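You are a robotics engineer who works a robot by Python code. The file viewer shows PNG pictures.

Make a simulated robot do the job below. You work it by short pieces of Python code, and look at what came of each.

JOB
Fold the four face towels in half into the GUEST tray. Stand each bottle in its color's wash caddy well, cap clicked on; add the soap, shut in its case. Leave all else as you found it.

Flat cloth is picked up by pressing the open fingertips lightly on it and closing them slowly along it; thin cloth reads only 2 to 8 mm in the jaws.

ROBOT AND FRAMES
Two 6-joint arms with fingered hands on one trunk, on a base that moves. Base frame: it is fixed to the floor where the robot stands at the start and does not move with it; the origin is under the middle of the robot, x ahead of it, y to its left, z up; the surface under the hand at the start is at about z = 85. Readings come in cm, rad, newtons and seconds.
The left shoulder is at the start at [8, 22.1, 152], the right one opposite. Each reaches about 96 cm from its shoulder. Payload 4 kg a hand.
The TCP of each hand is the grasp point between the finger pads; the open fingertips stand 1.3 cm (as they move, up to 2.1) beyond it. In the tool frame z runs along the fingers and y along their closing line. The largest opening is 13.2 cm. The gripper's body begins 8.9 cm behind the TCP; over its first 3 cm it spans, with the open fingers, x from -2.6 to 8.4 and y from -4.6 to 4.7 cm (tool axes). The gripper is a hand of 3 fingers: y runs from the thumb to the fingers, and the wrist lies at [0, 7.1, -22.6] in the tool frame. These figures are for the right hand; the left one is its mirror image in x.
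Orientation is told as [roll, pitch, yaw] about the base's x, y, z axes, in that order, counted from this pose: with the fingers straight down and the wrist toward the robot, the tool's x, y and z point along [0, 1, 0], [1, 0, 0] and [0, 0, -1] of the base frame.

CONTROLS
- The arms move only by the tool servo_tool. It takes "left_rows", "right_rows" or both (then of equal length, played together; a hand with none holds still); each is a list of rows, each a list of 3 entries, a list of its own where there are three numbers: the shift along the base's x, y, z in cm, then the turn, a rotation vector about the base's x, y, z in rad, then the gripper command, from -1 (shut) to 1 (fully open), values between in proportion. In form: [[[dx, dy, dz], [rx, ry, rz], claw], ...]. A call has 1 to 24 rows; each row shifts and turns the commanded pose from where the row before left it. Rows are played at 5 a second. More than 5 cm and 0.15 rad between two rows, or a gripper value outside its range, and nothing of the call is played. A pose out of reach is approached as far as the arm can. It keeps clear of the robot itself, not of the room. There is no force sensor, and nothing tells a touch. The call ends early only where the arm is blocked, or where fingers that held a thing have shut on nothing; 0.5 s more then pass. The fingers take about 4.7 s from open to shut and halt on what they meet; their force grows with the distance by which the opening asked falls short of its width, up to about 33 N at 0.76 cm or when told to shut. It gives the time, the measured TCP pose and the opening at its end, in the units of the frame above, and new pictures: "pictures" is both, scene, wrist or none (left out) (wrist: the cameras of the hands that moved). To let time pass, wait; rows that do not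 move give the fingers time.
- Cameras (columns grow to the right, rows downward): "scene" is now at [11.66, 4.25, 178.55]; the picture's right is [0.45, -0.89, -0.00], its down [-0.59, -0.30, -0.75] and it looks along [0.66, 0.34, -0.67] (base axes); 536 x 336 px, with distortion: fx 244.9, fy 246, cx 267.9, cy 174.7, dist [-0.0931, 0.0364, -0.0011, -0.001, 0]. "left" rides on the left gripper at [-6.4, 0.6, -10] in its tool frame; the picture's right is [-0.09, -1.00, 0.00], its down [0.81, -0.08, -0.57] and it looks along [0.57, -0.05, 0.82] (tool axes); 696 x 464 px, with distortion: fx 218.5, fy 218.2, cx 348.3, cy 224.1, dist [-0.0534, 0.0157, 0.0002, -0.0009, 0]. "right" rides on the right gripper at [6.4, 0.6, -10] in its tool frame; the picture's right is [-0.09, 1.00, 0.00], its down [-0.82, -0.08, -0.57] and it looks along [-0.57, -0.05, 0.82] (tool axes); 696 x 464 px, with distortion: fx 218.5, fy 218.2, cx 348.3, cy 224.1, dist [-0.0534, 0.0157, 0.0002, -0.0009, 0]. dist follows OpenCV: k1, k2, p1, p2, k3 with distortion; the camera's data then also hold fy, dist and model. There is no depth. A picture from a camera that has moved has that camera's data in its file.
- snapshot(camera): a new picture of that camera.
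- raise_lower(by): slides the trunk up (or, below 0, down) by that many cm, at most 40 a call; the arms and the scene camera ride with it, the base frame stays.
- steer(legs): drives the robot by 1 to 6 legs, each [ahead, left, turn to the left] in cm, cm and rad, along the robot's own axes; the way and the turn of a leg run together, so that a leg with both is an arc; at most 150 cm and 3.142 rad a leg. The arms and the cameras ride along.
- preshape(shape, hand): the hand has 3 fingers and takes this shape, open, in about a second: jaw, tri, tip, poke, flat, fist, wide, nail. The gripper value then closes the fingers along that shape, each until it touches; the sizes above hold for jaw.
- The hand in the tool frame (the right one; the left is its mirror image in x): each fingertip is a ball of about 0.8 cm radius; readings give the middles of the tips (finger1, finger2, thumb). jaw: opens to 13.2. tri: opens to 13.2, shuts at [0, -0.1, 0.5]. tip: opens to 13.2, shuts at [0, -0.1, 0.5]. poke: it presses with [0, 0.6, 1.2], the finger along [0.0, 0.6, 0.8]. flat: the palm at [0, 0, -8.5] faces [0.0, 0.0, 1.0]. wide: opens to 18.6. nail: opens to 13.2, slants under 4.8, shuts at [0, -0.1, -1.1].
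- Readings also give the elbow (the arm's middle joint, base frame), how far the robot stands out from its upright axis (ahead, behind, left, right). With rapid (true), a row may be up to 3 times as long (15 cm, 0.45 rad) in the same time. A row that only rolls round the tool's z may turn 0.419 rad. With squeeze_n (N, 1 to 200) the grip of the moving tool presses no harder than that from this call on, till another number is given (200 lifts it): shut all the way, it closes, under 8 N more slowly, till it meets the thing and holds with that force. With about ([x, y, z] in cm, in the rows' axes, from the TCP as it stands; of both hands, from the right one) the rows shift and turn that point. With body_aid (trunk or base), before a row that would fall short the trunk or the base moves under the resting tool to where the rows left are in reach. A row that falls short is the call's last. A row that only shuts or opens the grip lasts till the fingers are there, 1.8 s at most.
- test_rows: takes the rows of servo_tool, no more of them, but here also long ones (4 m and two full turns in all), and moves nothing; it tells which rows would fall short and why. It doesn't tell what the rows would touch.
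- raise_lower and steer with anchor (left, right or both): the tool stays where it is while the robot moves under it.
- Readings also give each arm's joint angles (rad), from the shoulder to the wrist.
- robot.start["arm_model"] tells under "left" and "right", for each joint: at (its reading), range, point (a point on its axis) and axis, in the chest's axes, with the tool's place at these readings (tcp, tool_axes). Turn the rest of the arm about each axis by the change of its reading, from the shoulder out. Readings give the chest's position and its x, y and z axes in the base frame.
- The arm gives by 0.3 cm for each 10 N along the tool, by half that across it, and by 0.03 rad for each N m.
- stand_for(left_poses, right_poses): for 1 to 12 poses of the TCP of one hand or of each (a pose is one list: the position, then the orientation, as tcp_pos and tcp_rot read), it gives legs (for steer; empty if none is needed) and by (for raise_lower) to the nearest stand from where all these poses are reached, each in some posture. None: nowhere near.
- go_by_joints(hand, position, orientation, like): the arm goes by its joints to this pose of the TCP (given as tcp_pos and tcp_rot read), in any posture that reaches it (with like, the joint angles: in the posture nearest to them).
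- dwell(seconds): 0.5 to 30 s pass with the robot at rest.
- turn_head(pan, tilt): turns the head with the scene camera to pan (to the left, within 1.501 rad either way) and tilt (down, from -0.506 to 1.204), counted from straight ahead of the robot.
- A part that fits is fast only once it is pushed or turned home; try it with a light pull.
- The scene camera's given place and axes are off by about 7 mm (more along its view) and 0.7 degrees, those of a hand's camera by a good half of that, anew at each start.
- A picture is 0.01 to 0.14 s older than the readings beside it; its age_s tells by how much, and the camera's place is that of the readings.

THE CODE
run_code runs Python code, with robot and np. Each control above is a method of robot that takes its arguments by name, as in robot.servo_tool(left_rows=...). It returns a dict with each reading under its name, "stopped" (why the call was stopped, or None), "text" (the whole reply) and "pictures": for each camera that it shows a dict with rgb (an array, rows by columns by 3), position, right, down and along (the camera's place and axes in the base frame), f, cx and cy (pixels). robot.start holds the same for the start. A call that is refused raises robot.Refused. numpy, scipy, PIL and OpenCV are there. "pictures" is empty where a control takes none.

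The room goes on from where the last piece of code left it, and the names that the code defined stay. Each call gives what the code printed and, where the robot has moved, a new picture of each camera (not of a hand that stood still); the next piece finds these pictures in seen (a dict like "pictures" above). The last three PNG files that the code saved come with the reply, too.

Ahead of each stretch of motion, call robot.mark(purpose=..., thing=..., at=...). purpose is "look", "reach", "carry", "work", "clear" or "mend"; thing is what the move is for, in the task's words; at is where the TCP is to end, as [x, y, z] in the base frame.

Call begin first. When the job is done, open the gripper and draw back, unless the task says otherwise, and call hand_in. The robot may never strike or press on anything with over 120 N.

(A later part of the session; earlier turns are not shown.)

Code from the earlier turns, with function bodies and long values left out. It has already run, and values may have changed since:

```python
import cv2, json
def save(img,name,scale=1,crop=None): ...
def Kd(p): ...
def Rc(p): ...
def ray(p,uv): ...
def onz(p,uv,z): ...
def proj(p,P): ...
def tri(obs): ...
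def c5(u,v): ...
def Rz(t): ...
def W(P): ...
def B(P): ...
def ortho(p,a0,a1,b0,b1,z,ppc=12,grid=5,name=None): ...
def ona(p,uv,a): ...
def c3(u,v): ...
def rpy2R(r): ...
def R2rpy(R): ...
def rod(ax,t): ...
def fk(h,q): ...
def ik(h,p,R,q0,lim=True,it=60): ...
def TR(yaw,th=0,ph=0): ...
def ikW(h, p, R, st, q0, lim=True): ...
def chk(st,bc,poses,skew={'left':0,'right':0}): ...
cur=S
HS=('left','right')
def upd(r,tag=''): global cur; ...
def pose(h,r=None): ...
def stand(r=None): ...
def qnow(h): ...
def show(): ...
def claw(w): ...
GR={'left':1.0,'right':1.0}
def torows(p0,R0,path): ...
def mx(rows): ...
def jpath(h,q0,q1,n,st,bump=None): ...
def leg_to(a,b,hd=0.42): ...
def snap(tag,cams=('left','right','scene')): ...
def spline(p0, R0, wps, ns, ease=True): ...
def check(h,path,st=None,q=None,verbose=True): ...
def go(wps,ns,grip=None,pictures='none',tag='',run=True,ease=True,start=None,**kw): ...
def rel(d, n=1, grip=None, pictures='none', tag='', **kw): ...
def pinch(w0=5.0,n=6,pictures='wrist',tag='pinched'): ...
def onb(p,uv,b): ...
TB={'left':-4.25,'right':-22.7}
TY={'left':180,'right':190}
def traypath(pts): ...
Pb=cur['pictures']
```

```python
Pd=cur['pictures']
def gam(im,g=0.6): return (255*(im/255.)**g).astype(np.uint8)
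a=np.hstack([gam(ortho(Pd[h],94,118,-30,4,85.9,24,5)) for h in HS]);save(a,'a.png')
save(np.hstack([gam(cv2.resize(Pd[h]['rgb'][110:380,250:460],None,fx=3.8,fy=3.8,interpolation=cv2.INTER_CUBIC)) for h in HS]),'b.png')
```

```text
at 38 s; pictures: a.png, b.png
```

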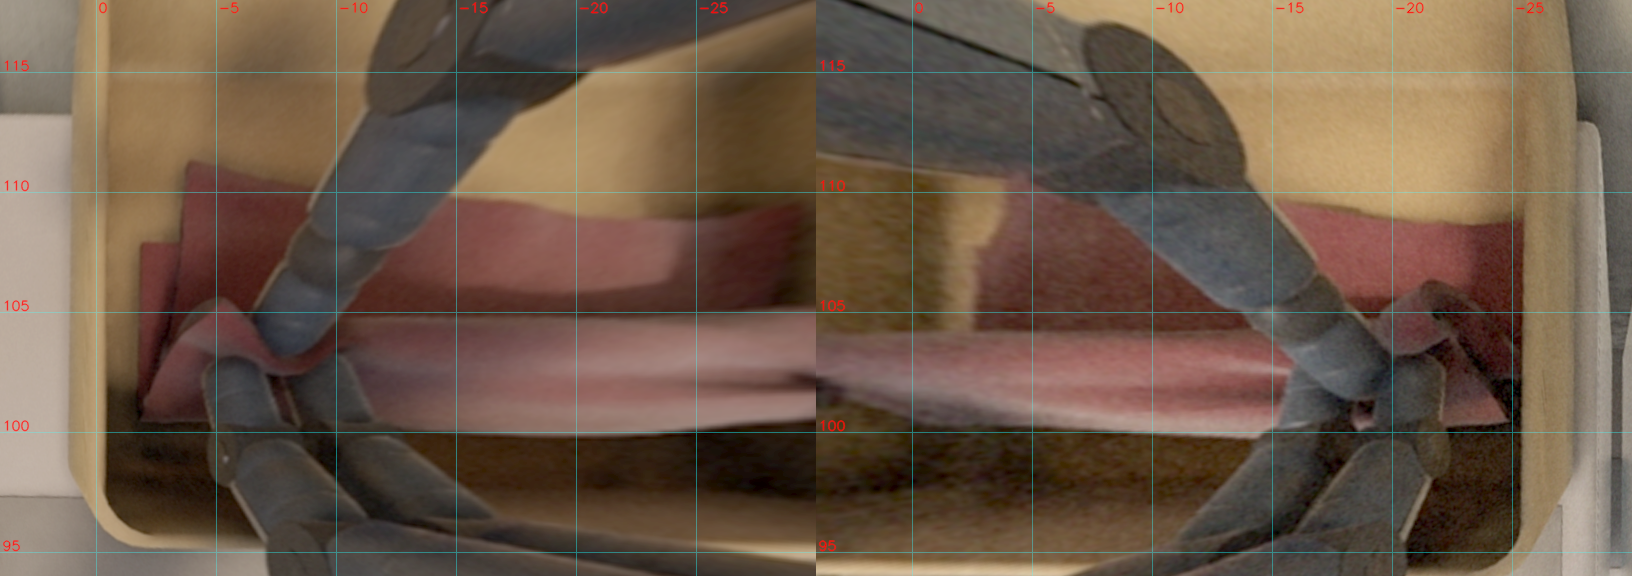

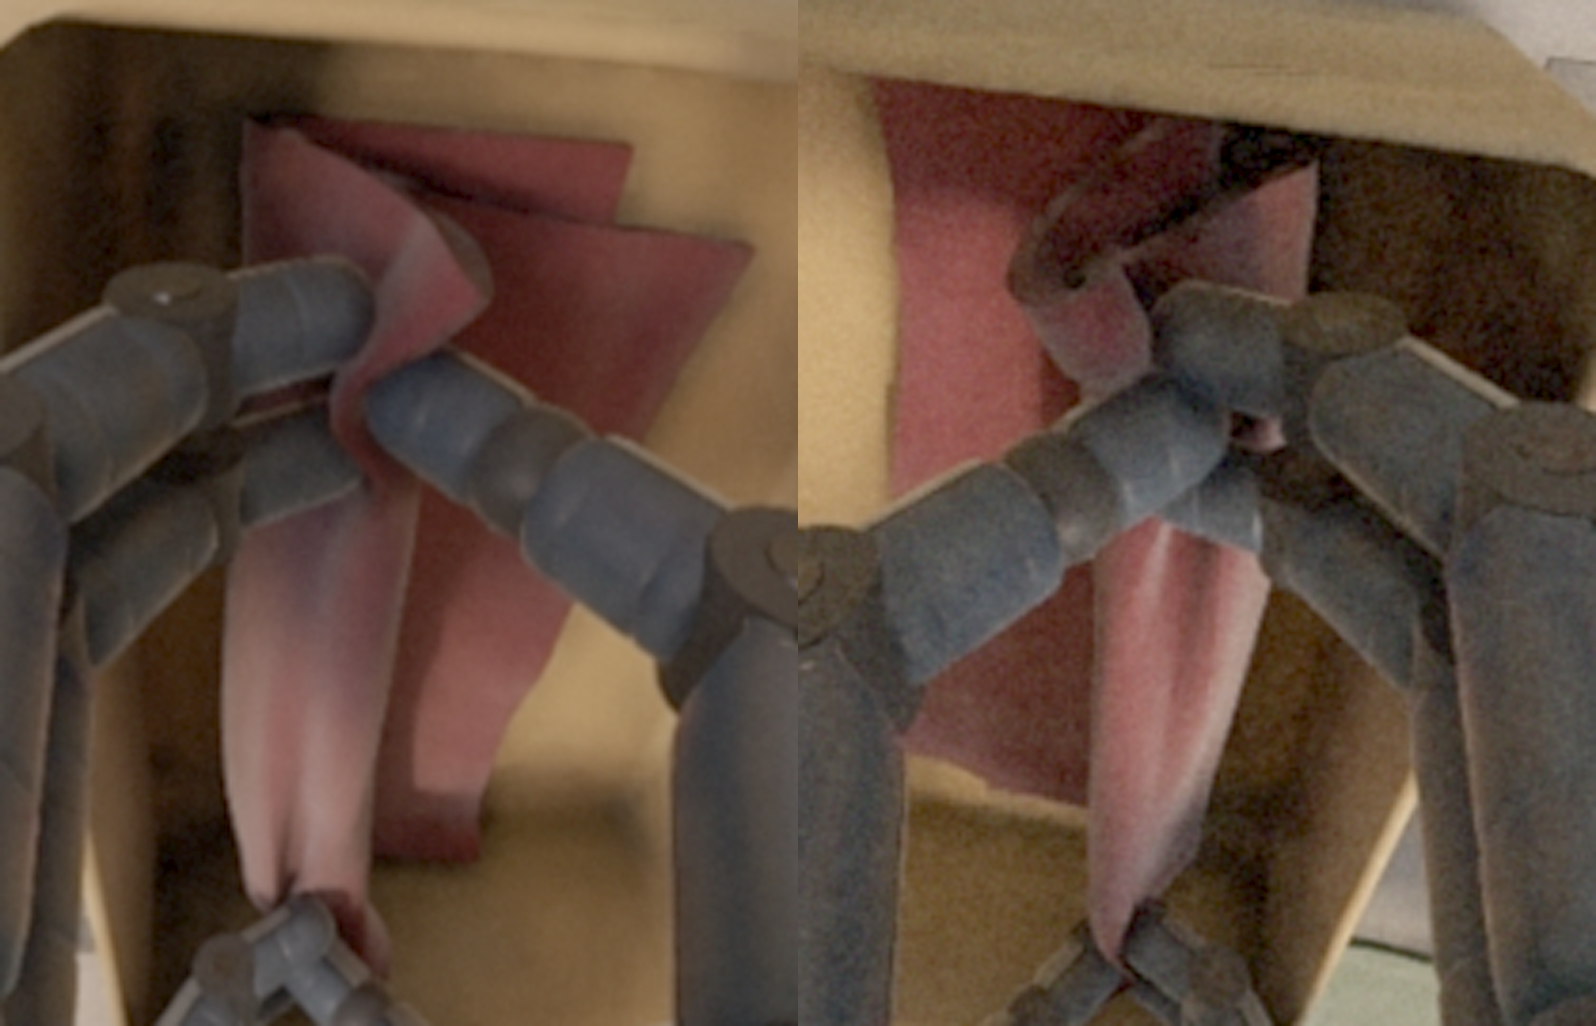

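```python
def TV(yaw,th,roll=0): return Rz(np.radians(yaw))@TR(180+roll,th)
st=stand()
for cz in (128,124,122):
  for h,yw,rl in (('left',-10,3),('right',3,8)):
    q=qnow(h)
    for a,z,th in ((96.5,102.5,20),(104,98.5,32),(112,89.5,35),(112,89.5,42),(112,90,50)):
        q,e,pts=ikW(h,(a,TB[h],z+.55),TV(yw,th,rl),(st[0],st[1],st[2],cz),q)
        print(cz,h,(a,z,th),q,round(e,1),'elb',pts[2].round(0),'wr',pts[4].round(1))
```

```text
128 left (96.5, 102.5, 20) [-0.5   0.78  1.43 -0.36 -1.23 -2.79] 0.0 elb [ 57.  13. 104.] wr [ 82.3  -2.1 121.8]
128 left (104, 98.5, 32) [-0.45  0.78  1.2  -0.46 -0.8  -2.67] 0.0 elb [ 57.  14. 104.] wr [ 86.3  -1.5 114.4]
128 left (112, 89.5, 35) [-0.4   1.13  0.21 -1.41 -0.29 -1.63] 0.2 elb [ 64.  12. 116.] wr [ 93.3  -1.2 104.5]
128 left (112, 89.5, 42) [-0.41  0.99  0.43 -1.56 -0.3  -1.5 ] 0.0 elb [ 62.  13. 111.] wr [ 91.9  -1.1 102.1]
128 left (112, 90, 50) [-0.42  0.91  0.52 -1.98 -0.34 -1.09] 0.0 elb [ 60.  14. 108.] wr [90.4 -0.8 99.6]
128 right (96.5, 102.5, 20) [ 0.12  0.65  1.7   0.27 -1.34  2.87] 0.0 elb [ 56. -20. 100.] wr [ 82.3 -24.4 121.9]
128 right (104, 98.5, 32) [ 0.11  0.63  1.47  0.35 -0.9   2.75] 0.0 elb [ 55. -20. 100.] wr [ 86.2 -24.6 114.5]
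128 right (112, 89.5, 35) [ 0.09  0.79  0.89  0.61 -0.46  2.42] 0.0 elb [ 59. -20. 104.] wr [ 93.4 -24.7 104.5]
128 right (112, 89.5, 42) [ 0.1   0.72  0.94  0.84 -0.36  2.2 ] 0.0 elb [ 58. -20. 103.] wr [ 91.8 -24.8 102.1]
128 right (112, 90, 50) [ 0.1   0.67  0.97  1.31 -0.29  1.73] 0.0 elb [ 56. -20. 101.] wr [ 90.3 -24.8  99.7]
124 left (96.5, 102.5, 20) [-0.5   0.84  1.45 -0.35 -1.3  -2.82] 0.0 elb [ 58.  12. 102.] wr [ 82.3  -2.1 121.8]
124 left (104, 98.5, 32) [-0.45  0.82  1.25 -0.43 -0.88 -2.71] 0.0 elb [ 58.  13. 101.] wr [ 86.3  -1.5 114.4]
124 left (112, 89.5, 35) [-0.4   1.03  0.55 -0.81 -0.4  -2.26] 0.0 elb [ 62.  13. 108.] wr [ 93.5  -1.3 104.5]
124 left (112, 89.5, 42) [-0.41  0.94  0.66 -1.05 -0.34 -2.03] 0.0 elb [ 61.  14. 105.] wr [ 91.9  -1.1 102.1]
124 left (112, 90, 50) [-0.42  0.87  0.72 -1.5  -0.31 -1.6 ] 0.0 elb [ 60.  14. 103.] wr [90.4 -0.8 99.6]
124 right (96.5, 102.5, 20) [ 0.12  0.72  1.71  0.26 -1.41  2.89] 0.0 elb [ 57. -21.  98.] wr [ 82.3 -24.4 121.9]
124 right (104, 98.5, 32) [ 0.11  0.68  1.51  0.33 -0.98  2.78] 0.0 elb [ 57. -20.  97.] wr [ 86.2 -24.6 114.5]
124 right (112, 89.5, 35) [ 0.09  0.8   0.99  0.51 -0.56  2.54] 0.0 elb [ 59. -20. 101.] wr [ 93.4 -24.7 104.5]
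124 right (112, 89.5, 42) [ 0.1   0.73  1.05  0.67 -0.45  2.39] 0.0 elb [ 58. -20.  99.] wr [ 91.8 -24.8 102.1]
124 right (112, 90, 50) [ 0.1   0.67  1.08  0.98 -0.33  2.08] 0.0 elb [ 56. -20.  97.] wr [ 90.3 -24.8  99.7]
122 left (96.5, 102.5, 20) [-0.5   0.88  1.45 -0.34 -1.33 -2.83] 0.0 elb [ 59.  12. 101.] wr [ 82.3  -2.1 121.8]
122 left (104, 98.5, 32) [-0.45  0.85  1.26 -0.42 -0.92 -2.74] 0.0 elb [ 59.  13. 100.] wr [ 86.3  -1.5 114.4]
122 left (112, 89.5, 35) [-0.4   1.02  0.62 -0.71 -0.45 -2.37] 0.0 elb [ 62.  13. 106.] wr [ 93.5  -1.4 104.5]
122 left (112, 89.5, 42) [-0.41  0.93  0.73 -0.91 -0.38 -2.18] 0.0 elb [ 61.  14. 103.] wr [ 91.9  -1.1 102.1]
122 left (112, 90, 50) [-0.42  0.86  0.79 -1.31 -0.32 -1.8 ] 0.0 elb [ 59.  14. 101.] wr [90.4 -0.8 99.6]
122 right (96.5, 102.5, 20) [ 0.12  0.75  1.71  0.26 -1.45  2.9 ] 0.0 elb [ 58. -21.  97.] wr [ 82.3 -24.4 121.9]
122 right (104, 98.5, 32) [ 0.11  0.71  1.53  0.32 -1.02  2.8 ] 0.0 elb [ 57. -21.  96.] wr [ 86.2 -24.6 114.5]
122 right (112, 89.5, 35) [ 0.09  0.81  1.03  0.47 -0.6   2.59] 0.0 elb [ 60. -20.  99.] wr [ 93.4 -24.7 104.5]
122 right (112, 89.5, 42) [ 0.1   0.74  1.09  0.6  -0.49  2.46] 0.0 elb [ 58. -20.  97.] wr [ 91.8 -24.8 102.1]
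122 right (112, 90, 50) [ 0.1   0.68  1.13  0.87 -0.37  2.2 ] 0.0 elb [ 56. -20.  95.] wr [ 90.3 -24.8  99.7]
at 38 s; pictures: none, as the robot has not moved
```

```python
robot.mark(purpose="mend",thing="red face towel",at=B([112,-13.5,89.5]).tolist())
upd(robot.raise_lower(by=-4,anchor='both'),'low2');show()
TT={'left':(-10,3),'right':(3,8)}
def traypath(pts,db=0): return {h:[((a,TB[h]+db,z),TV(TT[h][0],th,TT[h][1])) for a,z,th in pts] for h in HS}
go(traypath([(100.5,97,14),(95.5,103,20)]),[4,5],pictures='both',tag='rim');show()
```

```text
t 39.1 stand [ 22.5    5.41  -0.03 124.12]
left [102.28  -4.22  91.54] z [ 0.14 -0.   -0.99] y [-0.99 -0.   -0.14] w 1.07 q [-0.45  1.03  0.81 -0.4  -1.08 -2.61] tips [[-1.22, 0.95, 0.26], [1.23, 0.8, 0.32], [-0.01, -0.7, 0.0]]
right [102.33 -22.7   91.65] z [ 0.14 -0.   -0.99] y [-0.97 -0.17 -0.14] w 0.36 q [ 0.08  0.83  1.21  0.2  -1.22  2.86] tips [[1.15, 0.43, 0.28], [-1.17, 0.0, 0.1], [0.0, -0.13, -0.14]]
left ik err 0.01 margins [1.36 1.14 0.8  2.48 0.68 0.18] shelf-wrist 10.1 forearm-counter 16.8 max dq 0.11
right ik err 0.01 margins [1.75 1.34 0.81 2.6  0.56 0.11] shelf-wrist 10.0 forearm-counter 13.1 max dq 0.09
t 41.3 stand [ 22.5    5.41  -0.03 124.13]
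left [ 95.46  -4.25 102.97] z [ 0.33 -0.06 -0.94] y [-0.94  0.11 -0.34] w 1.07 q [-0.5   0.83  1.5  -0.35 -1.33 -2.82] tips [[-1.22, 0.95, 0.26], [1.15, 0.66, 0.39], [-0.02, -0.78, 0.15]]
right [ 95.48 -22.64 102.91] z [ 0.34  0.02 -0.94] y [-0.92 -0.19 -0.34] w 0.25 q [ 0.11  0.7   1.76  0.26 -1.43  2.9 ] tips [[1.19, 0.36, 0.34], [-1.17, 0.0, 0.1], [0.0, -0.13, -0.14]]
at 42 s; pictures: scene, right, left
```

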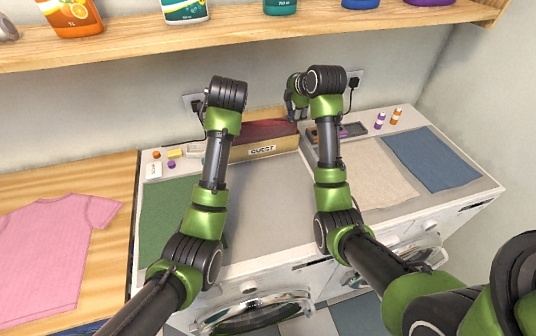

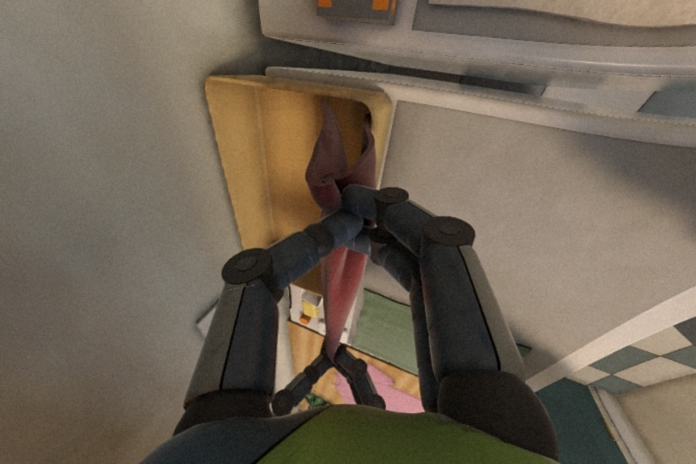

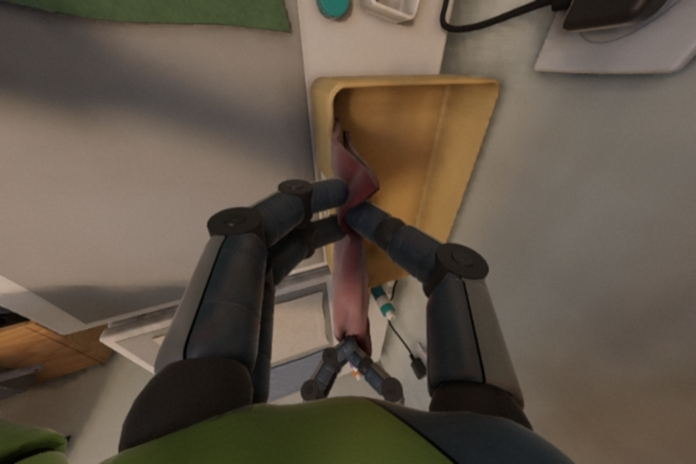

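```python
Pr=cur['pictures']
print(W(onz(Pr['right'],[(323,98),(369,112)],88.3)),W(onz(Pr['left'],[(338,120),(345,130)],88.3)))
go(traypath([(99.5,101.2,25),(104.3,98,31),(109,93.8,35),(112,89.5,37)]),[4,4,4,4],pictures='both',tag='laid2');show()
Pd=cur['pictures']
a=np.hstack([gam(ortho(Pd[h],94,118,-30,4,85.9,24,5)) for h in HS]);save(a,'a.png')
```

```text
[[103.85 -26.42  88.3 ]
 [ 98.65 -25.78  88.3 ]] [[ 99.45  -2.77  88.3 ]
 [100.19  -3.87  88.3 ]]
left ik err 0.01 margins [1.37 1.17 0.55 1.99 0.69 0.18] shelf-wrist 11.6 forearm-counter 16.7 max dq 0.12
right ik err 0.00 margins [1.75 1.39 0.82 2.31 0.59 0.11] shelf-wrist 11.6 forearm-counter 12.8 max dq 0.08
t 45.9 stand [ 22.5    5.41  -0.03 124.13]
left [112.07  -4.3   89.37] z [ 0.6  -0.11 -0.8 ] y [-0.79  0.09 -0.6 ] w 1.05 q [-0.4   0.99  0.59 -0.88 -0.37 -2.2 ] tips [[-1.2, 0.74, 0.33], [1.22, 0.74, 0.21], [-0.04, -0.83, 0.11]]
right [112.02 -22.74  89.47] z [ 0.6   0.04 -0.8 ] y [-0.78 -0.18 -0.59] w 0.21 q [ 0.09  0.78  1.    0.56 -0.52  2.5 ] tips [[1.19, 0.36, 0.34], [-1.17, 0.0, 0.1], [0.05, 0.08, -0.22]]
at 46 s; pictures: scene, right, left, a.png
```

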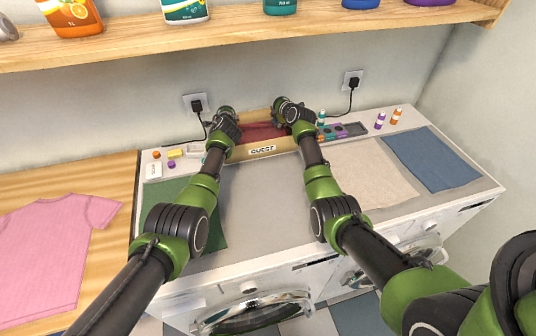

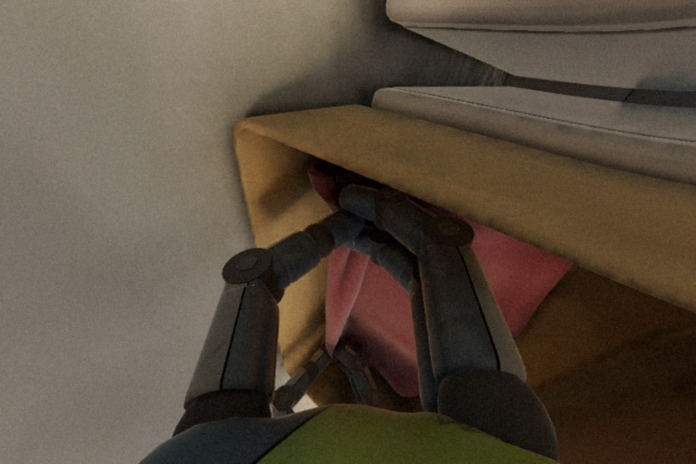

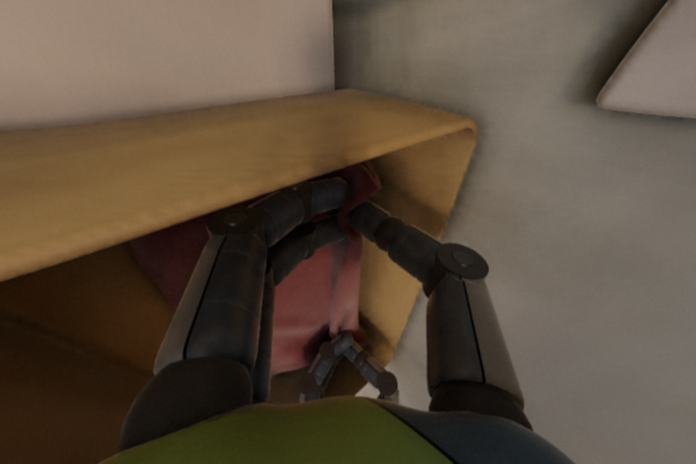

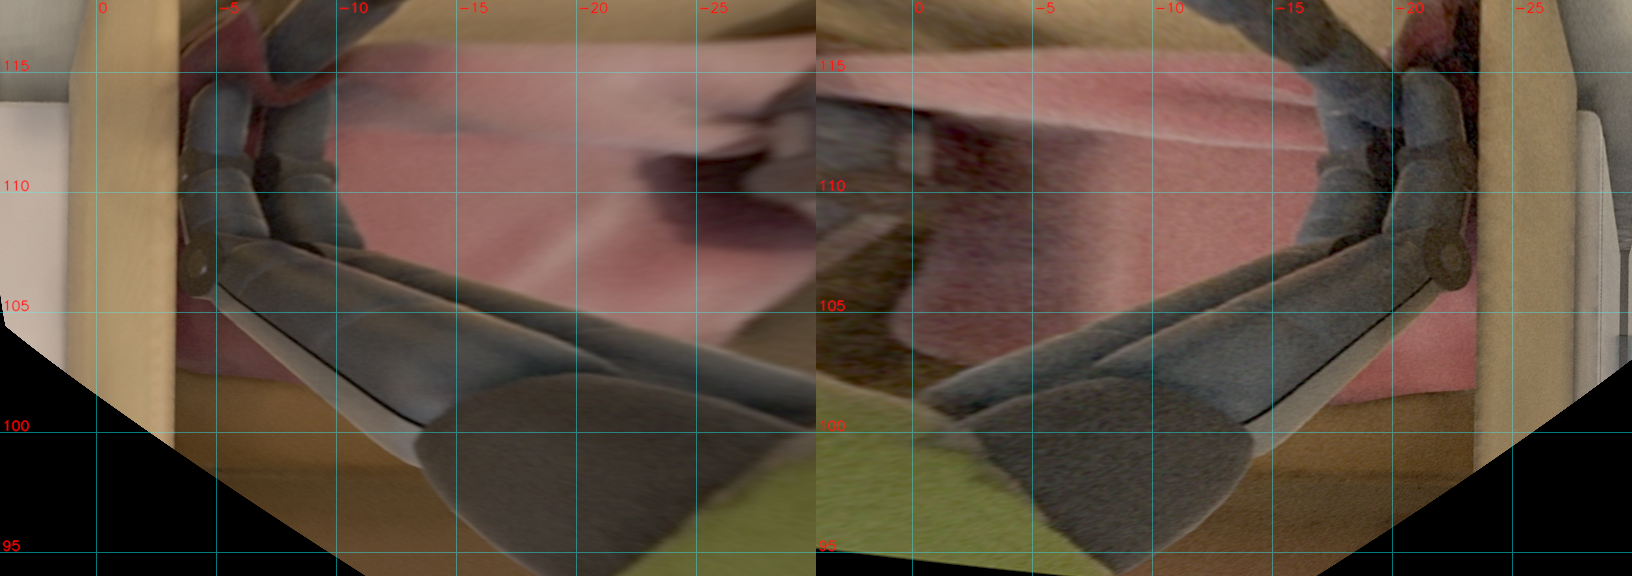

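```python
robot.mark(purpose="clear",thing="red face towel",at=B([96,-13.5,101]).tolist())
g=[claw(w) for w in (1.2,1.8,2.4,3.0,3.5,4.0)]+[claw(4.5)]+[claw(5.0)]*9
go(traypath([(110.8,89.7,37),(106.5,96.5,32),(97,101,18)]),[6,5,5],grip={h:g for h in HS},pictures='both',tag='out');show()
Pd=cur['pictures']
a=np.hstack([gam(ortho(Pd[h],94,118,-30,4,86.2,24,5)) for h in HS]);save(a,'a.png')
```

```text
left ik err 0.01 margins [1.38 1.17 0.55 1.98 0.72 0.19] shelf-wrist 10.9 forearm-counter 17.3 max dq 0.13
right ik err 0.01 margins [1.76 1.39 0.9  2.31 0.6  0.12] shelf-wrist 10.8 forearm-counter 13.3 max dq 0.14
t 50.3 stand [ 22.5    5.41  -0.03 124.13]
left [ 96.92  -4.17 101.1 ] z [ 0.31 -0.05 -0.95] y [-0.94  0.11 -0.31] w 4.83 q [-0.48  0.84  1.41 -0.34 -1.28 -2.81] tips [[-1.15, 3.3, 0.62], [1.17, 3.32, 0.52], [-0.02, -3.38, 0.56]]
right [ 97.   -22.68 101.04] z [ 0.31  0.01 -0.95] y [-0.93 -0.18 -0.31] w 4.87 q [ 0.1   0.71  1.67  0.25 -1.39  2.88] tips [[1.25, 3.3, 0.61], [-1.17, 3.23, 0.49], [0.05, -3.41, 0.43]]
at 50 s; pictures: scene, right, left, a.png
```

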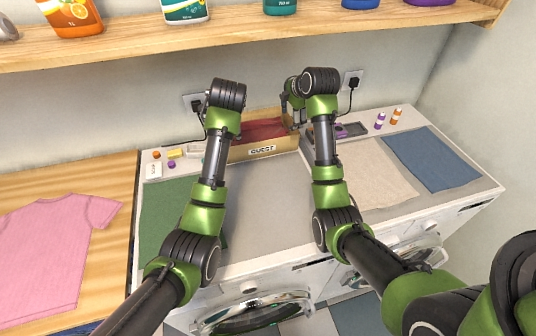

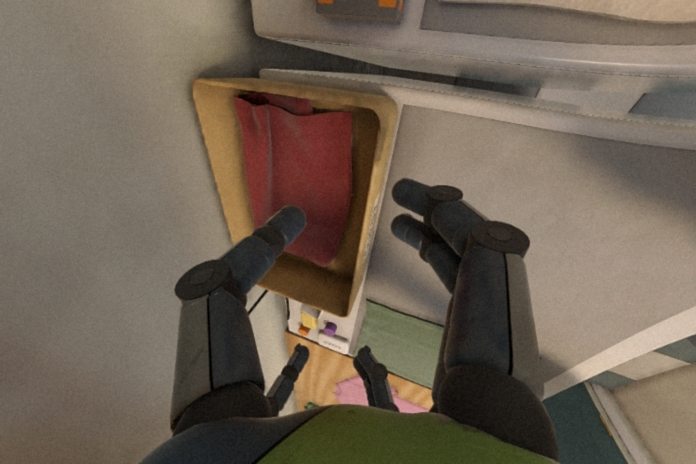

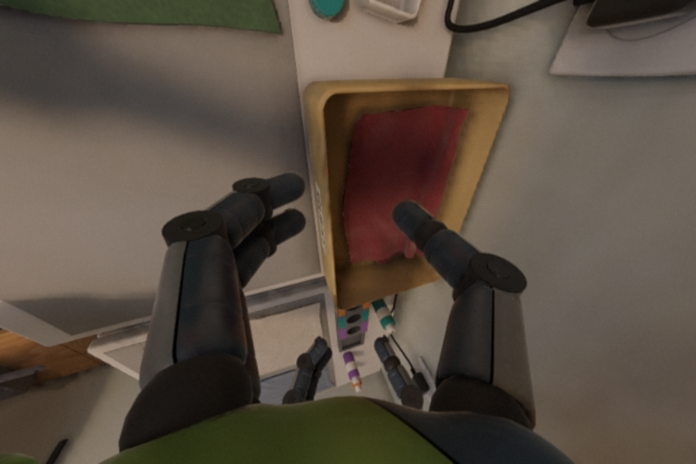

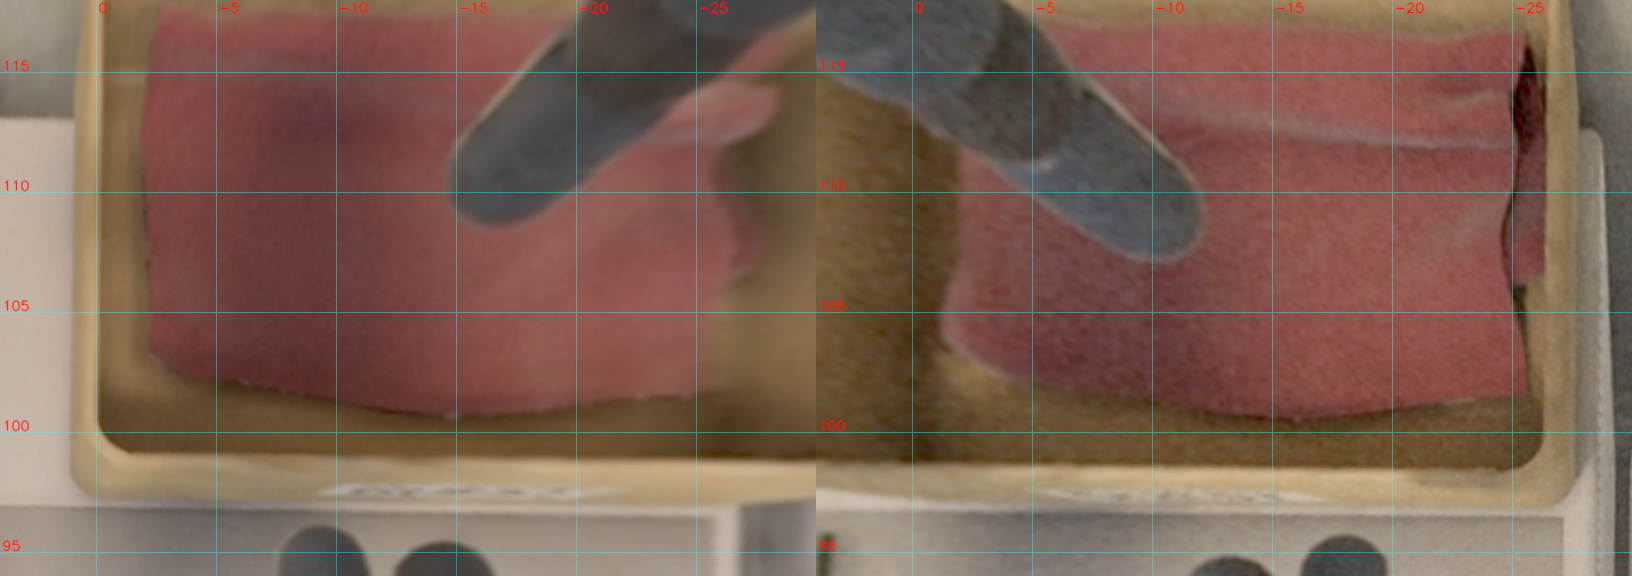

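```python
save(gam(cv2.resize(Pd['right']['rgb'][70:290,200:400],None,fx=6,fy=6,interpolation=cv2.INTER_CUBIC)),'a.png')
save(gam(cv2.resize(Pd['left']['rgb'][70:290,310:510],None,fx=6,fy=6,interpolation=cv2.INTER_CUBIC)),'b.png')
```

```text
at 50 s; pictures: a.png, b.png
```

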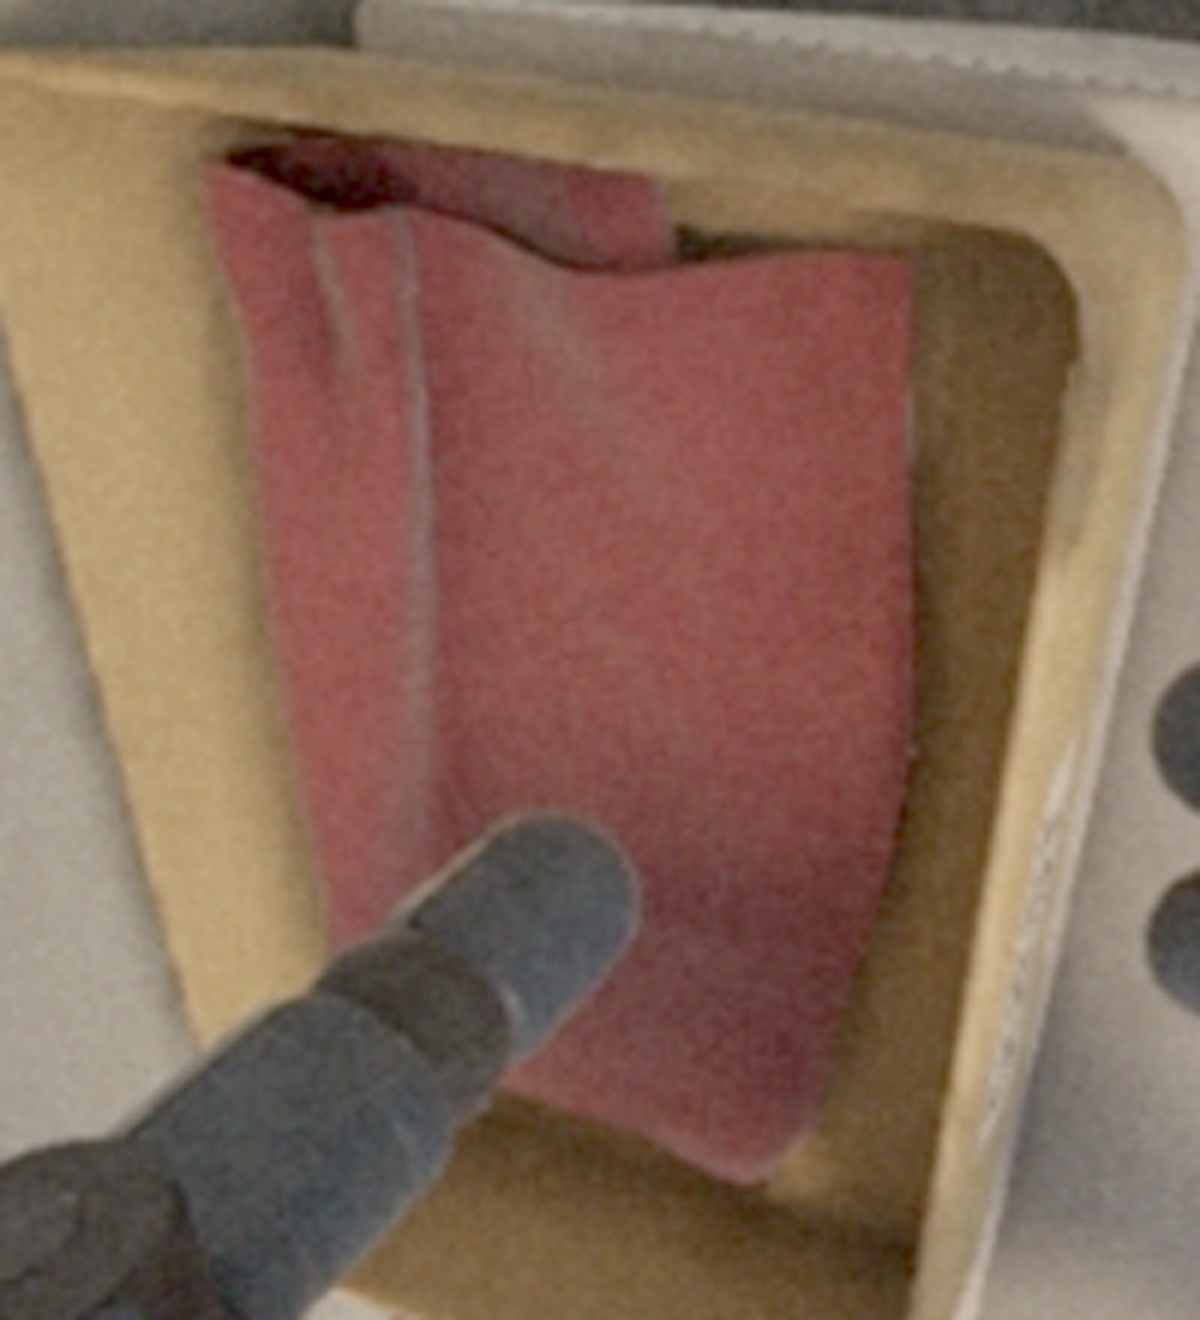

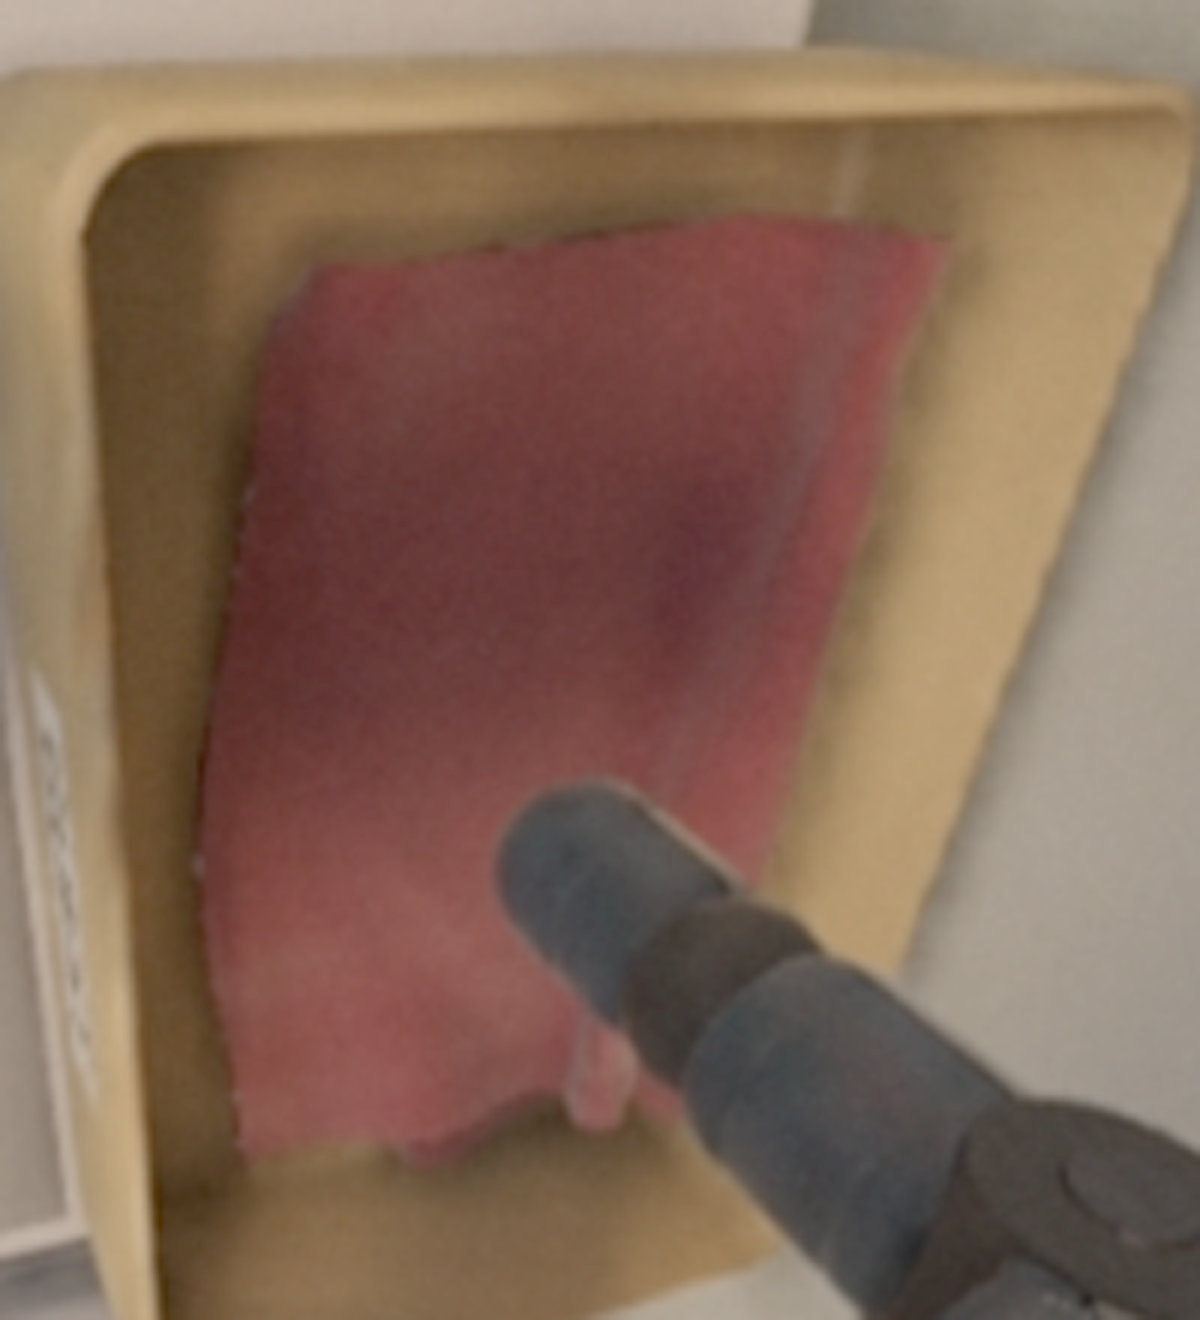

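```python
print(ona(Pd['left'],[(468.3,110)],114.5),ona(Pd['right'],[(234.2,96.7)],114.5))
for uvL,uvR in [((310+240/6,70+1148/6),(200+912/6,70+258/6))]:
    X,e=tri([(Pd['left'],uvL),(Pd['right'],uvR)]);print('top right corner',W(X),e)
for bb in (-2.5,-4):
  for h,b,yw in (('left',-6.0,172),('right',-22,196)):
    q=qnow(h)
    for a,z,th in ((103.3,87.4,0),(100,97,0),(85,96,0),(66,88,0),(79.5,86.5,0)):
        q,e,pts=ikW(h,(a,b,z+.55),TR(yw,th),(22.5,bb,-0.03,124.1),q)
        print(bb,h,(a,z,th),q,round(e,1),'elb',pts[2].round(0),'wr',pts[4].round(1))
```

```text
[[114.5   -1.92  89.6 ]] [[114.5  -25.86  88.43]]
top right corner [101.72 -25.5   85.69] [array([-0.3,  0. ]), array([-0.5, -0. ])]
-2.5 left (103.3, 87.4, 0) [-0.33  1.08  0.62 -0.16 -1.02 -2.88] 0.0 elb [ 64.   7. 110.] wr [ 96.3  -5.  110.5]
-2.5 left (100, 97, 0) [-0.35  1.02  1.02 -0.15 -1.36 -2.92] 0.0 elb [ 63.   7. 108.] wr [ 93.   -5.  120.1]
-2.5 left (85, 96, 0) [-0.45  0.66  1.71 -0.22 -1.71 -2.9 ] 0.0 elb [55.  7. 97.] wr [ 78.   -5.  119.1]
-2.5 left (66, 88, 0) [-0.7   0.2   2.21 -0.37 -1.79 -2.75] 0.0 elb [40. 12. 88.] wr [ 59.   -5.  111.1]
-2.5 left (79.5, 86.5, 0) [-0.51  0.41  1.82 -0.25 -1.58 -2.83] 0.0 elb [47. 10. 91.] wr [ 72.5  -5.  109.6]
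-2.5 right (103.3, 87.4, 0) [-0.04  0.93  0.91  0.19 -1.17  2.86] 0.0 elb [ 63. -24. 105.] wr [ 96.5 -24.  110.5]
-2.5 right (100, 97, 0) [-0.04  0.93  1.22  0.17 -1.47  2.92] 0.0 elb [ 62. -24. 105.] wr [ 93.2 -24.  120.1]
-2.5 right (85, 96, 0) [-0.04  0.58  1.89  0.17 -1.78  2.97] 0.0 elb [ 54. -24.  95.] wr [ 78.2 -24.  119.1]
-2.5 right (66, 88, 0) [-0.05  0.02  2.44  0.17 -1.78  2.98] 0.0 elb [ 35. -25.  87.] wr [ 59.2 -24.  111.1]
-2.5 right (79.5, 86.5, 0) [-0.05  0.3   2.01  0.17 -1.63  2.95] 0.0 elb [ 45. -24.  89.] wr [ 72.7 -24.  109.6]
-4 left (103.3, 87.4, 0) [-0.31  1.05  0.68 -0.15 -1.05 -2.91] 0.0 elb [ 64.   6. 109.] wr [ 96.3  -5.  110.5]
-4 left (100, 97, 0) [-0.33  1.    1.05 -0.14 -1.38 -2.94] 0.0 elb [ 63.   6. 107.] wr [ 93.   -5.  120.1]
-4 left (85, 96, 0) [-0.43  0.65  1.74 -0.2  -1.72 -2.92] 0.0 elb [55.  7. 97.] wr [ 78.   -5.  119.1]
-4 left (66, 88, 0) [-0.67  0.18  2.24 -0.35 -1.79 -2.77] 0.0 elb [40. 11. 88.] wr [ 59.   -5.  111.1]
-4 left (79.5, 86.5, 0) [-0.48  0.4   1.85 -0.23 -1.59 -2.85] 0.0 elb [47.  9. 91.] wr [ 72.5  -5.  109.6]
-4 right (103.3, 87.4, 0) [-0.06  0.93  0.91  0.17 -1.17  2.88] 0.0 elb [ 63. -25. 105.] wr [ 96.5 -24.  110.5]
-4 right (100, 97, 0) [-0.06  0.93  1.21  0.16 -1.46  2.94] 0.0 elb [ 62. -25. 105.] wr [ 93.2 -24.  120.1]
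-4 right (85, 96, 0) [-0.08  0.58  1.88  0.15 -1.78  2.99] 0.0 elb [ 54. -25.  95.] wr [ 78.2 -24.  119.1]
-4 right (66, 88, 0) [-0.11  0.02  2.44  0.13 -1.78  3.  ] 0.2 elb [ 35. -26.  87.] wr [ 59.2 -24.  111.1]
-4 right (79.5, 86.5, 0) [-0.08  0.3   2.01  0.15 -1.62  2.97] 0.0 elb [ 45. -25.  89.] wr [ 72.7 -24.  109.6]
at 50 s; pictures: none, as the robot has not moved
```

```python
robot.mark(purpose="mend",thing="red face towel",at=B([104.2,-14,87]).tolist())
upd(robot.steer(legs=[leg_to(22.4,-1.8,cur['robot x, y, heading'][2])]),'stand2');show()
PL={'left':(104.4,-6.0),'right':(104.0,-22.2)};YW={'left':175,'right':195}
go({h:[((*PL[h],94.5),TR(YW[h])),((*PL[h],87.1),TR(YW[h]))] for h in HS},[7,6],grip={h:claw(3.0) for h in HS},pictures='wrist',tag='touch2');show()
```

```text
t 52.1 stand [ 22.16  -1.48  -0.03 124.13]
left [ 96.78 -11.22 101.12] z [ 0.31 -0.05 -0.95] y [-0.94  0.11 -0.31] w 4.83 q [-0.48  0.84  1.41 -0.34 -1.29 -2.81] tips [[-1.15, 3.3, 0.62], [1.17, 3.32, 0.52], [-0.02, -3.38, 0.56]]
right [ 96.89 -29.69 101.06] z [ 0.31  0.01 -0.95] y [-0.93 -0.19 -0.31] w 4.87 q [ 0.1   0.72  1.67  0.24 -1.39  2.88] tips [[1.25, 3.3, 0.61], [-1.17, 3.23, 0.49], [0.05, -3.41, 0.43]]
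left ik err 0.32 margins [1.39 0.85 0.09 2.53 0.72 0.17] shelf-wrist 7.3 forearm-counter 18.0 max dq 0.20
right ik err 0.00 margins [1.77 1.13 0.78 2.62 0.61 0.11] shelf-wrist 7.3 forearm-counter 14.1 max dq 0.16
not run, ok = False
t 52.1 stand [ 22.16  -1.48  -0.03 124.13]
left [ 96.78 -11.22 101.12] z [ 0.31 -0.05 -0.95] y [-0.94  0.11 -0.31] w 4.83 q [-0.48  0.84  1.41 -0.34 -1.29 -2.81] tips [[-1.15, 3.3, 0.62], [1.17, 3.32, 0.52], [-0.02, -3.38, 0.56]]
right [ 96.89 -29.69 101.06] z [ 0.31  0.01 -0.95] y [-0.93 -0.19 -0.31] w 4.87 q [ 0.1   0.72  1.67  0.24 -1.39  2.88] tips [[1.25, 3.3, 0.61], [-1.17, 3.23, 0.49], [0.05, -3.41, 0.43]]
at 52 s; pictures: scene, right, left
```

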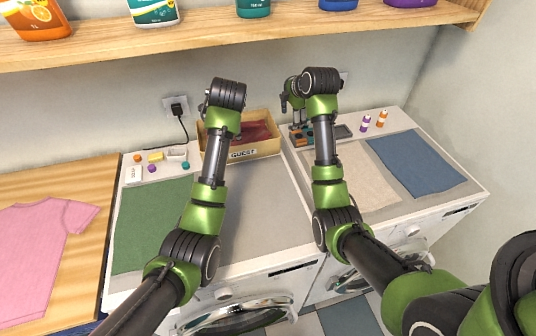

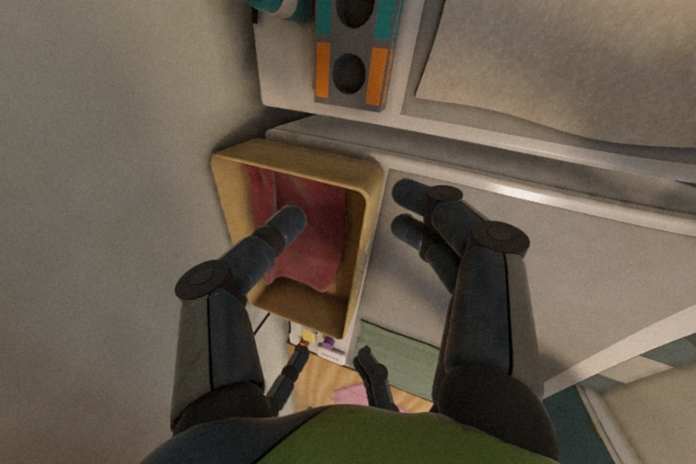

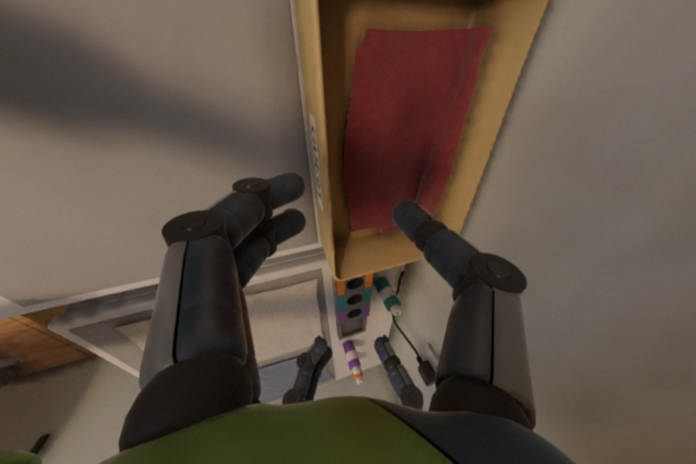

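```python
PL={'left':(104.3,-5.4),'right':(104.0,-22.2)};YW={'left':173,'right':195}
go({h:[((PL[h][0]-0.6,PL[h][1],94.5),TR(YW[h],6)),((*PL[h],87.1),TR(YW[h],3))] for h in HS},[7,6],grip={h:claw(3.0) for h in HS},pictures='wrist',tag='touch2');show()
```

```text
left ik err 0.01 margins [1.39 1.06 0.51 2.53 0.73 0.12] shelf-wrist 8.5 forearm-counter 17.8 max dq 0.11
right ik err 0.00 margins [1.77 1.24 0.87 2.62 0.61 0.12] shelf-wrist 8.5 forearm-counter 13.9 max dq 0.11
t 55.6 stand [ 22.15  -1.46  -0.03 124.13]
left [104.37  -5.45  87.12] z [ 0.05  0.   -1.  ] y [-0.99  0.12 -0.05] w 2.96 q [-0.33  1.07  0.6  -0.21 -0.95 -2.85] tips [[-1.25, 2.35, 0.47], [1.21, 2.29, 0.53], [-0.02, -2.52, 0.33]]
right [104.01 -22.24  87.25] z [ 0.05 -0.   -1.  ] y [-0.96 -0.26 -0.05] w 2.98 q [-0.03  0.91  0.93  0.18 -1.11  2.86] tips [[1.25, 2.39, 0.56], [-1.22, 2.24, 0.52], [0.0, -2.42, 0.44]]
at 56 s; pictures: scene, right, left
```

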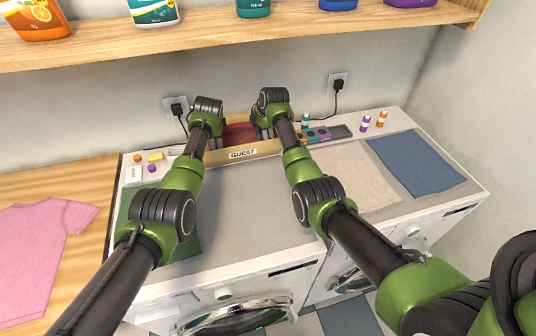

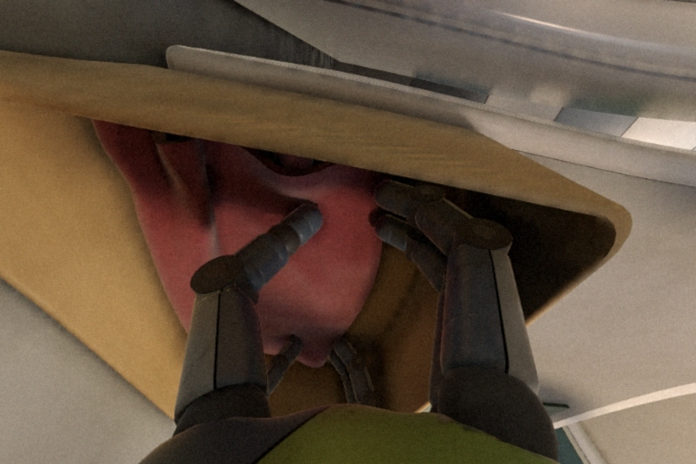

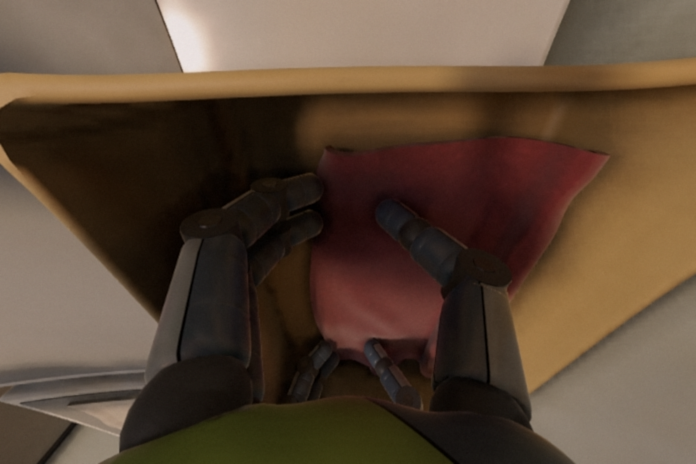

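```python
ws=[3.0,2.2,1.4,0.7,0]
rl=[[[0,0,-0.35 if i==0 else 0],[0,0,0],claw(w)] for i,w in enumerate(ws)]
rr=[[[0,0,-0.15 if i==0 else 0],[0,0,0],claw(w)] for i,w in enumerate(ws)]
upd(robot.servo_tool(left_rows=rl,right_rows=rr,pictures='wrist'),'pinch2');show()
GR['left']=GR['right']=-1.0
Pp=cur['pictures']
save(np.hstack([gam(cv2.resize(Pp[h]['rgb'][120:380,250:450],None,fx=4,fy=4,interpolation=cv2.INTER_CUBIC)) for h in HS]),'a.png')
```

```text
t 57.7 stand [ 22.15  -1.47  -0.03 124.13]
left [104.39  -5.52  86.79] z [ 0.05  0.   -1.  ] y [-0.99  0.12 -0.05] w 1.51 q [-0.33  1.08  0.59 -0.21 -0.94 -2.84] tips [[-1.15, 0.9, 0.23], [1.16, 1.0, 0.22], [0.04, -0.79, 0.03]]
right [104.02 -22.28  86.99] z [ 0.05  0.   -1.  ] y [-0.96 -0.26 -0.05] w 0.53 q [-0.03  0.91  0.92  0.19 -1.1   2.85] tips [[1.23, 0.2, 0.16], [-1.2, 0.21, 0.12], [-0.03, 0.14, -0.34]]
at 58 s; pictures: scene, right, left, a.png
```

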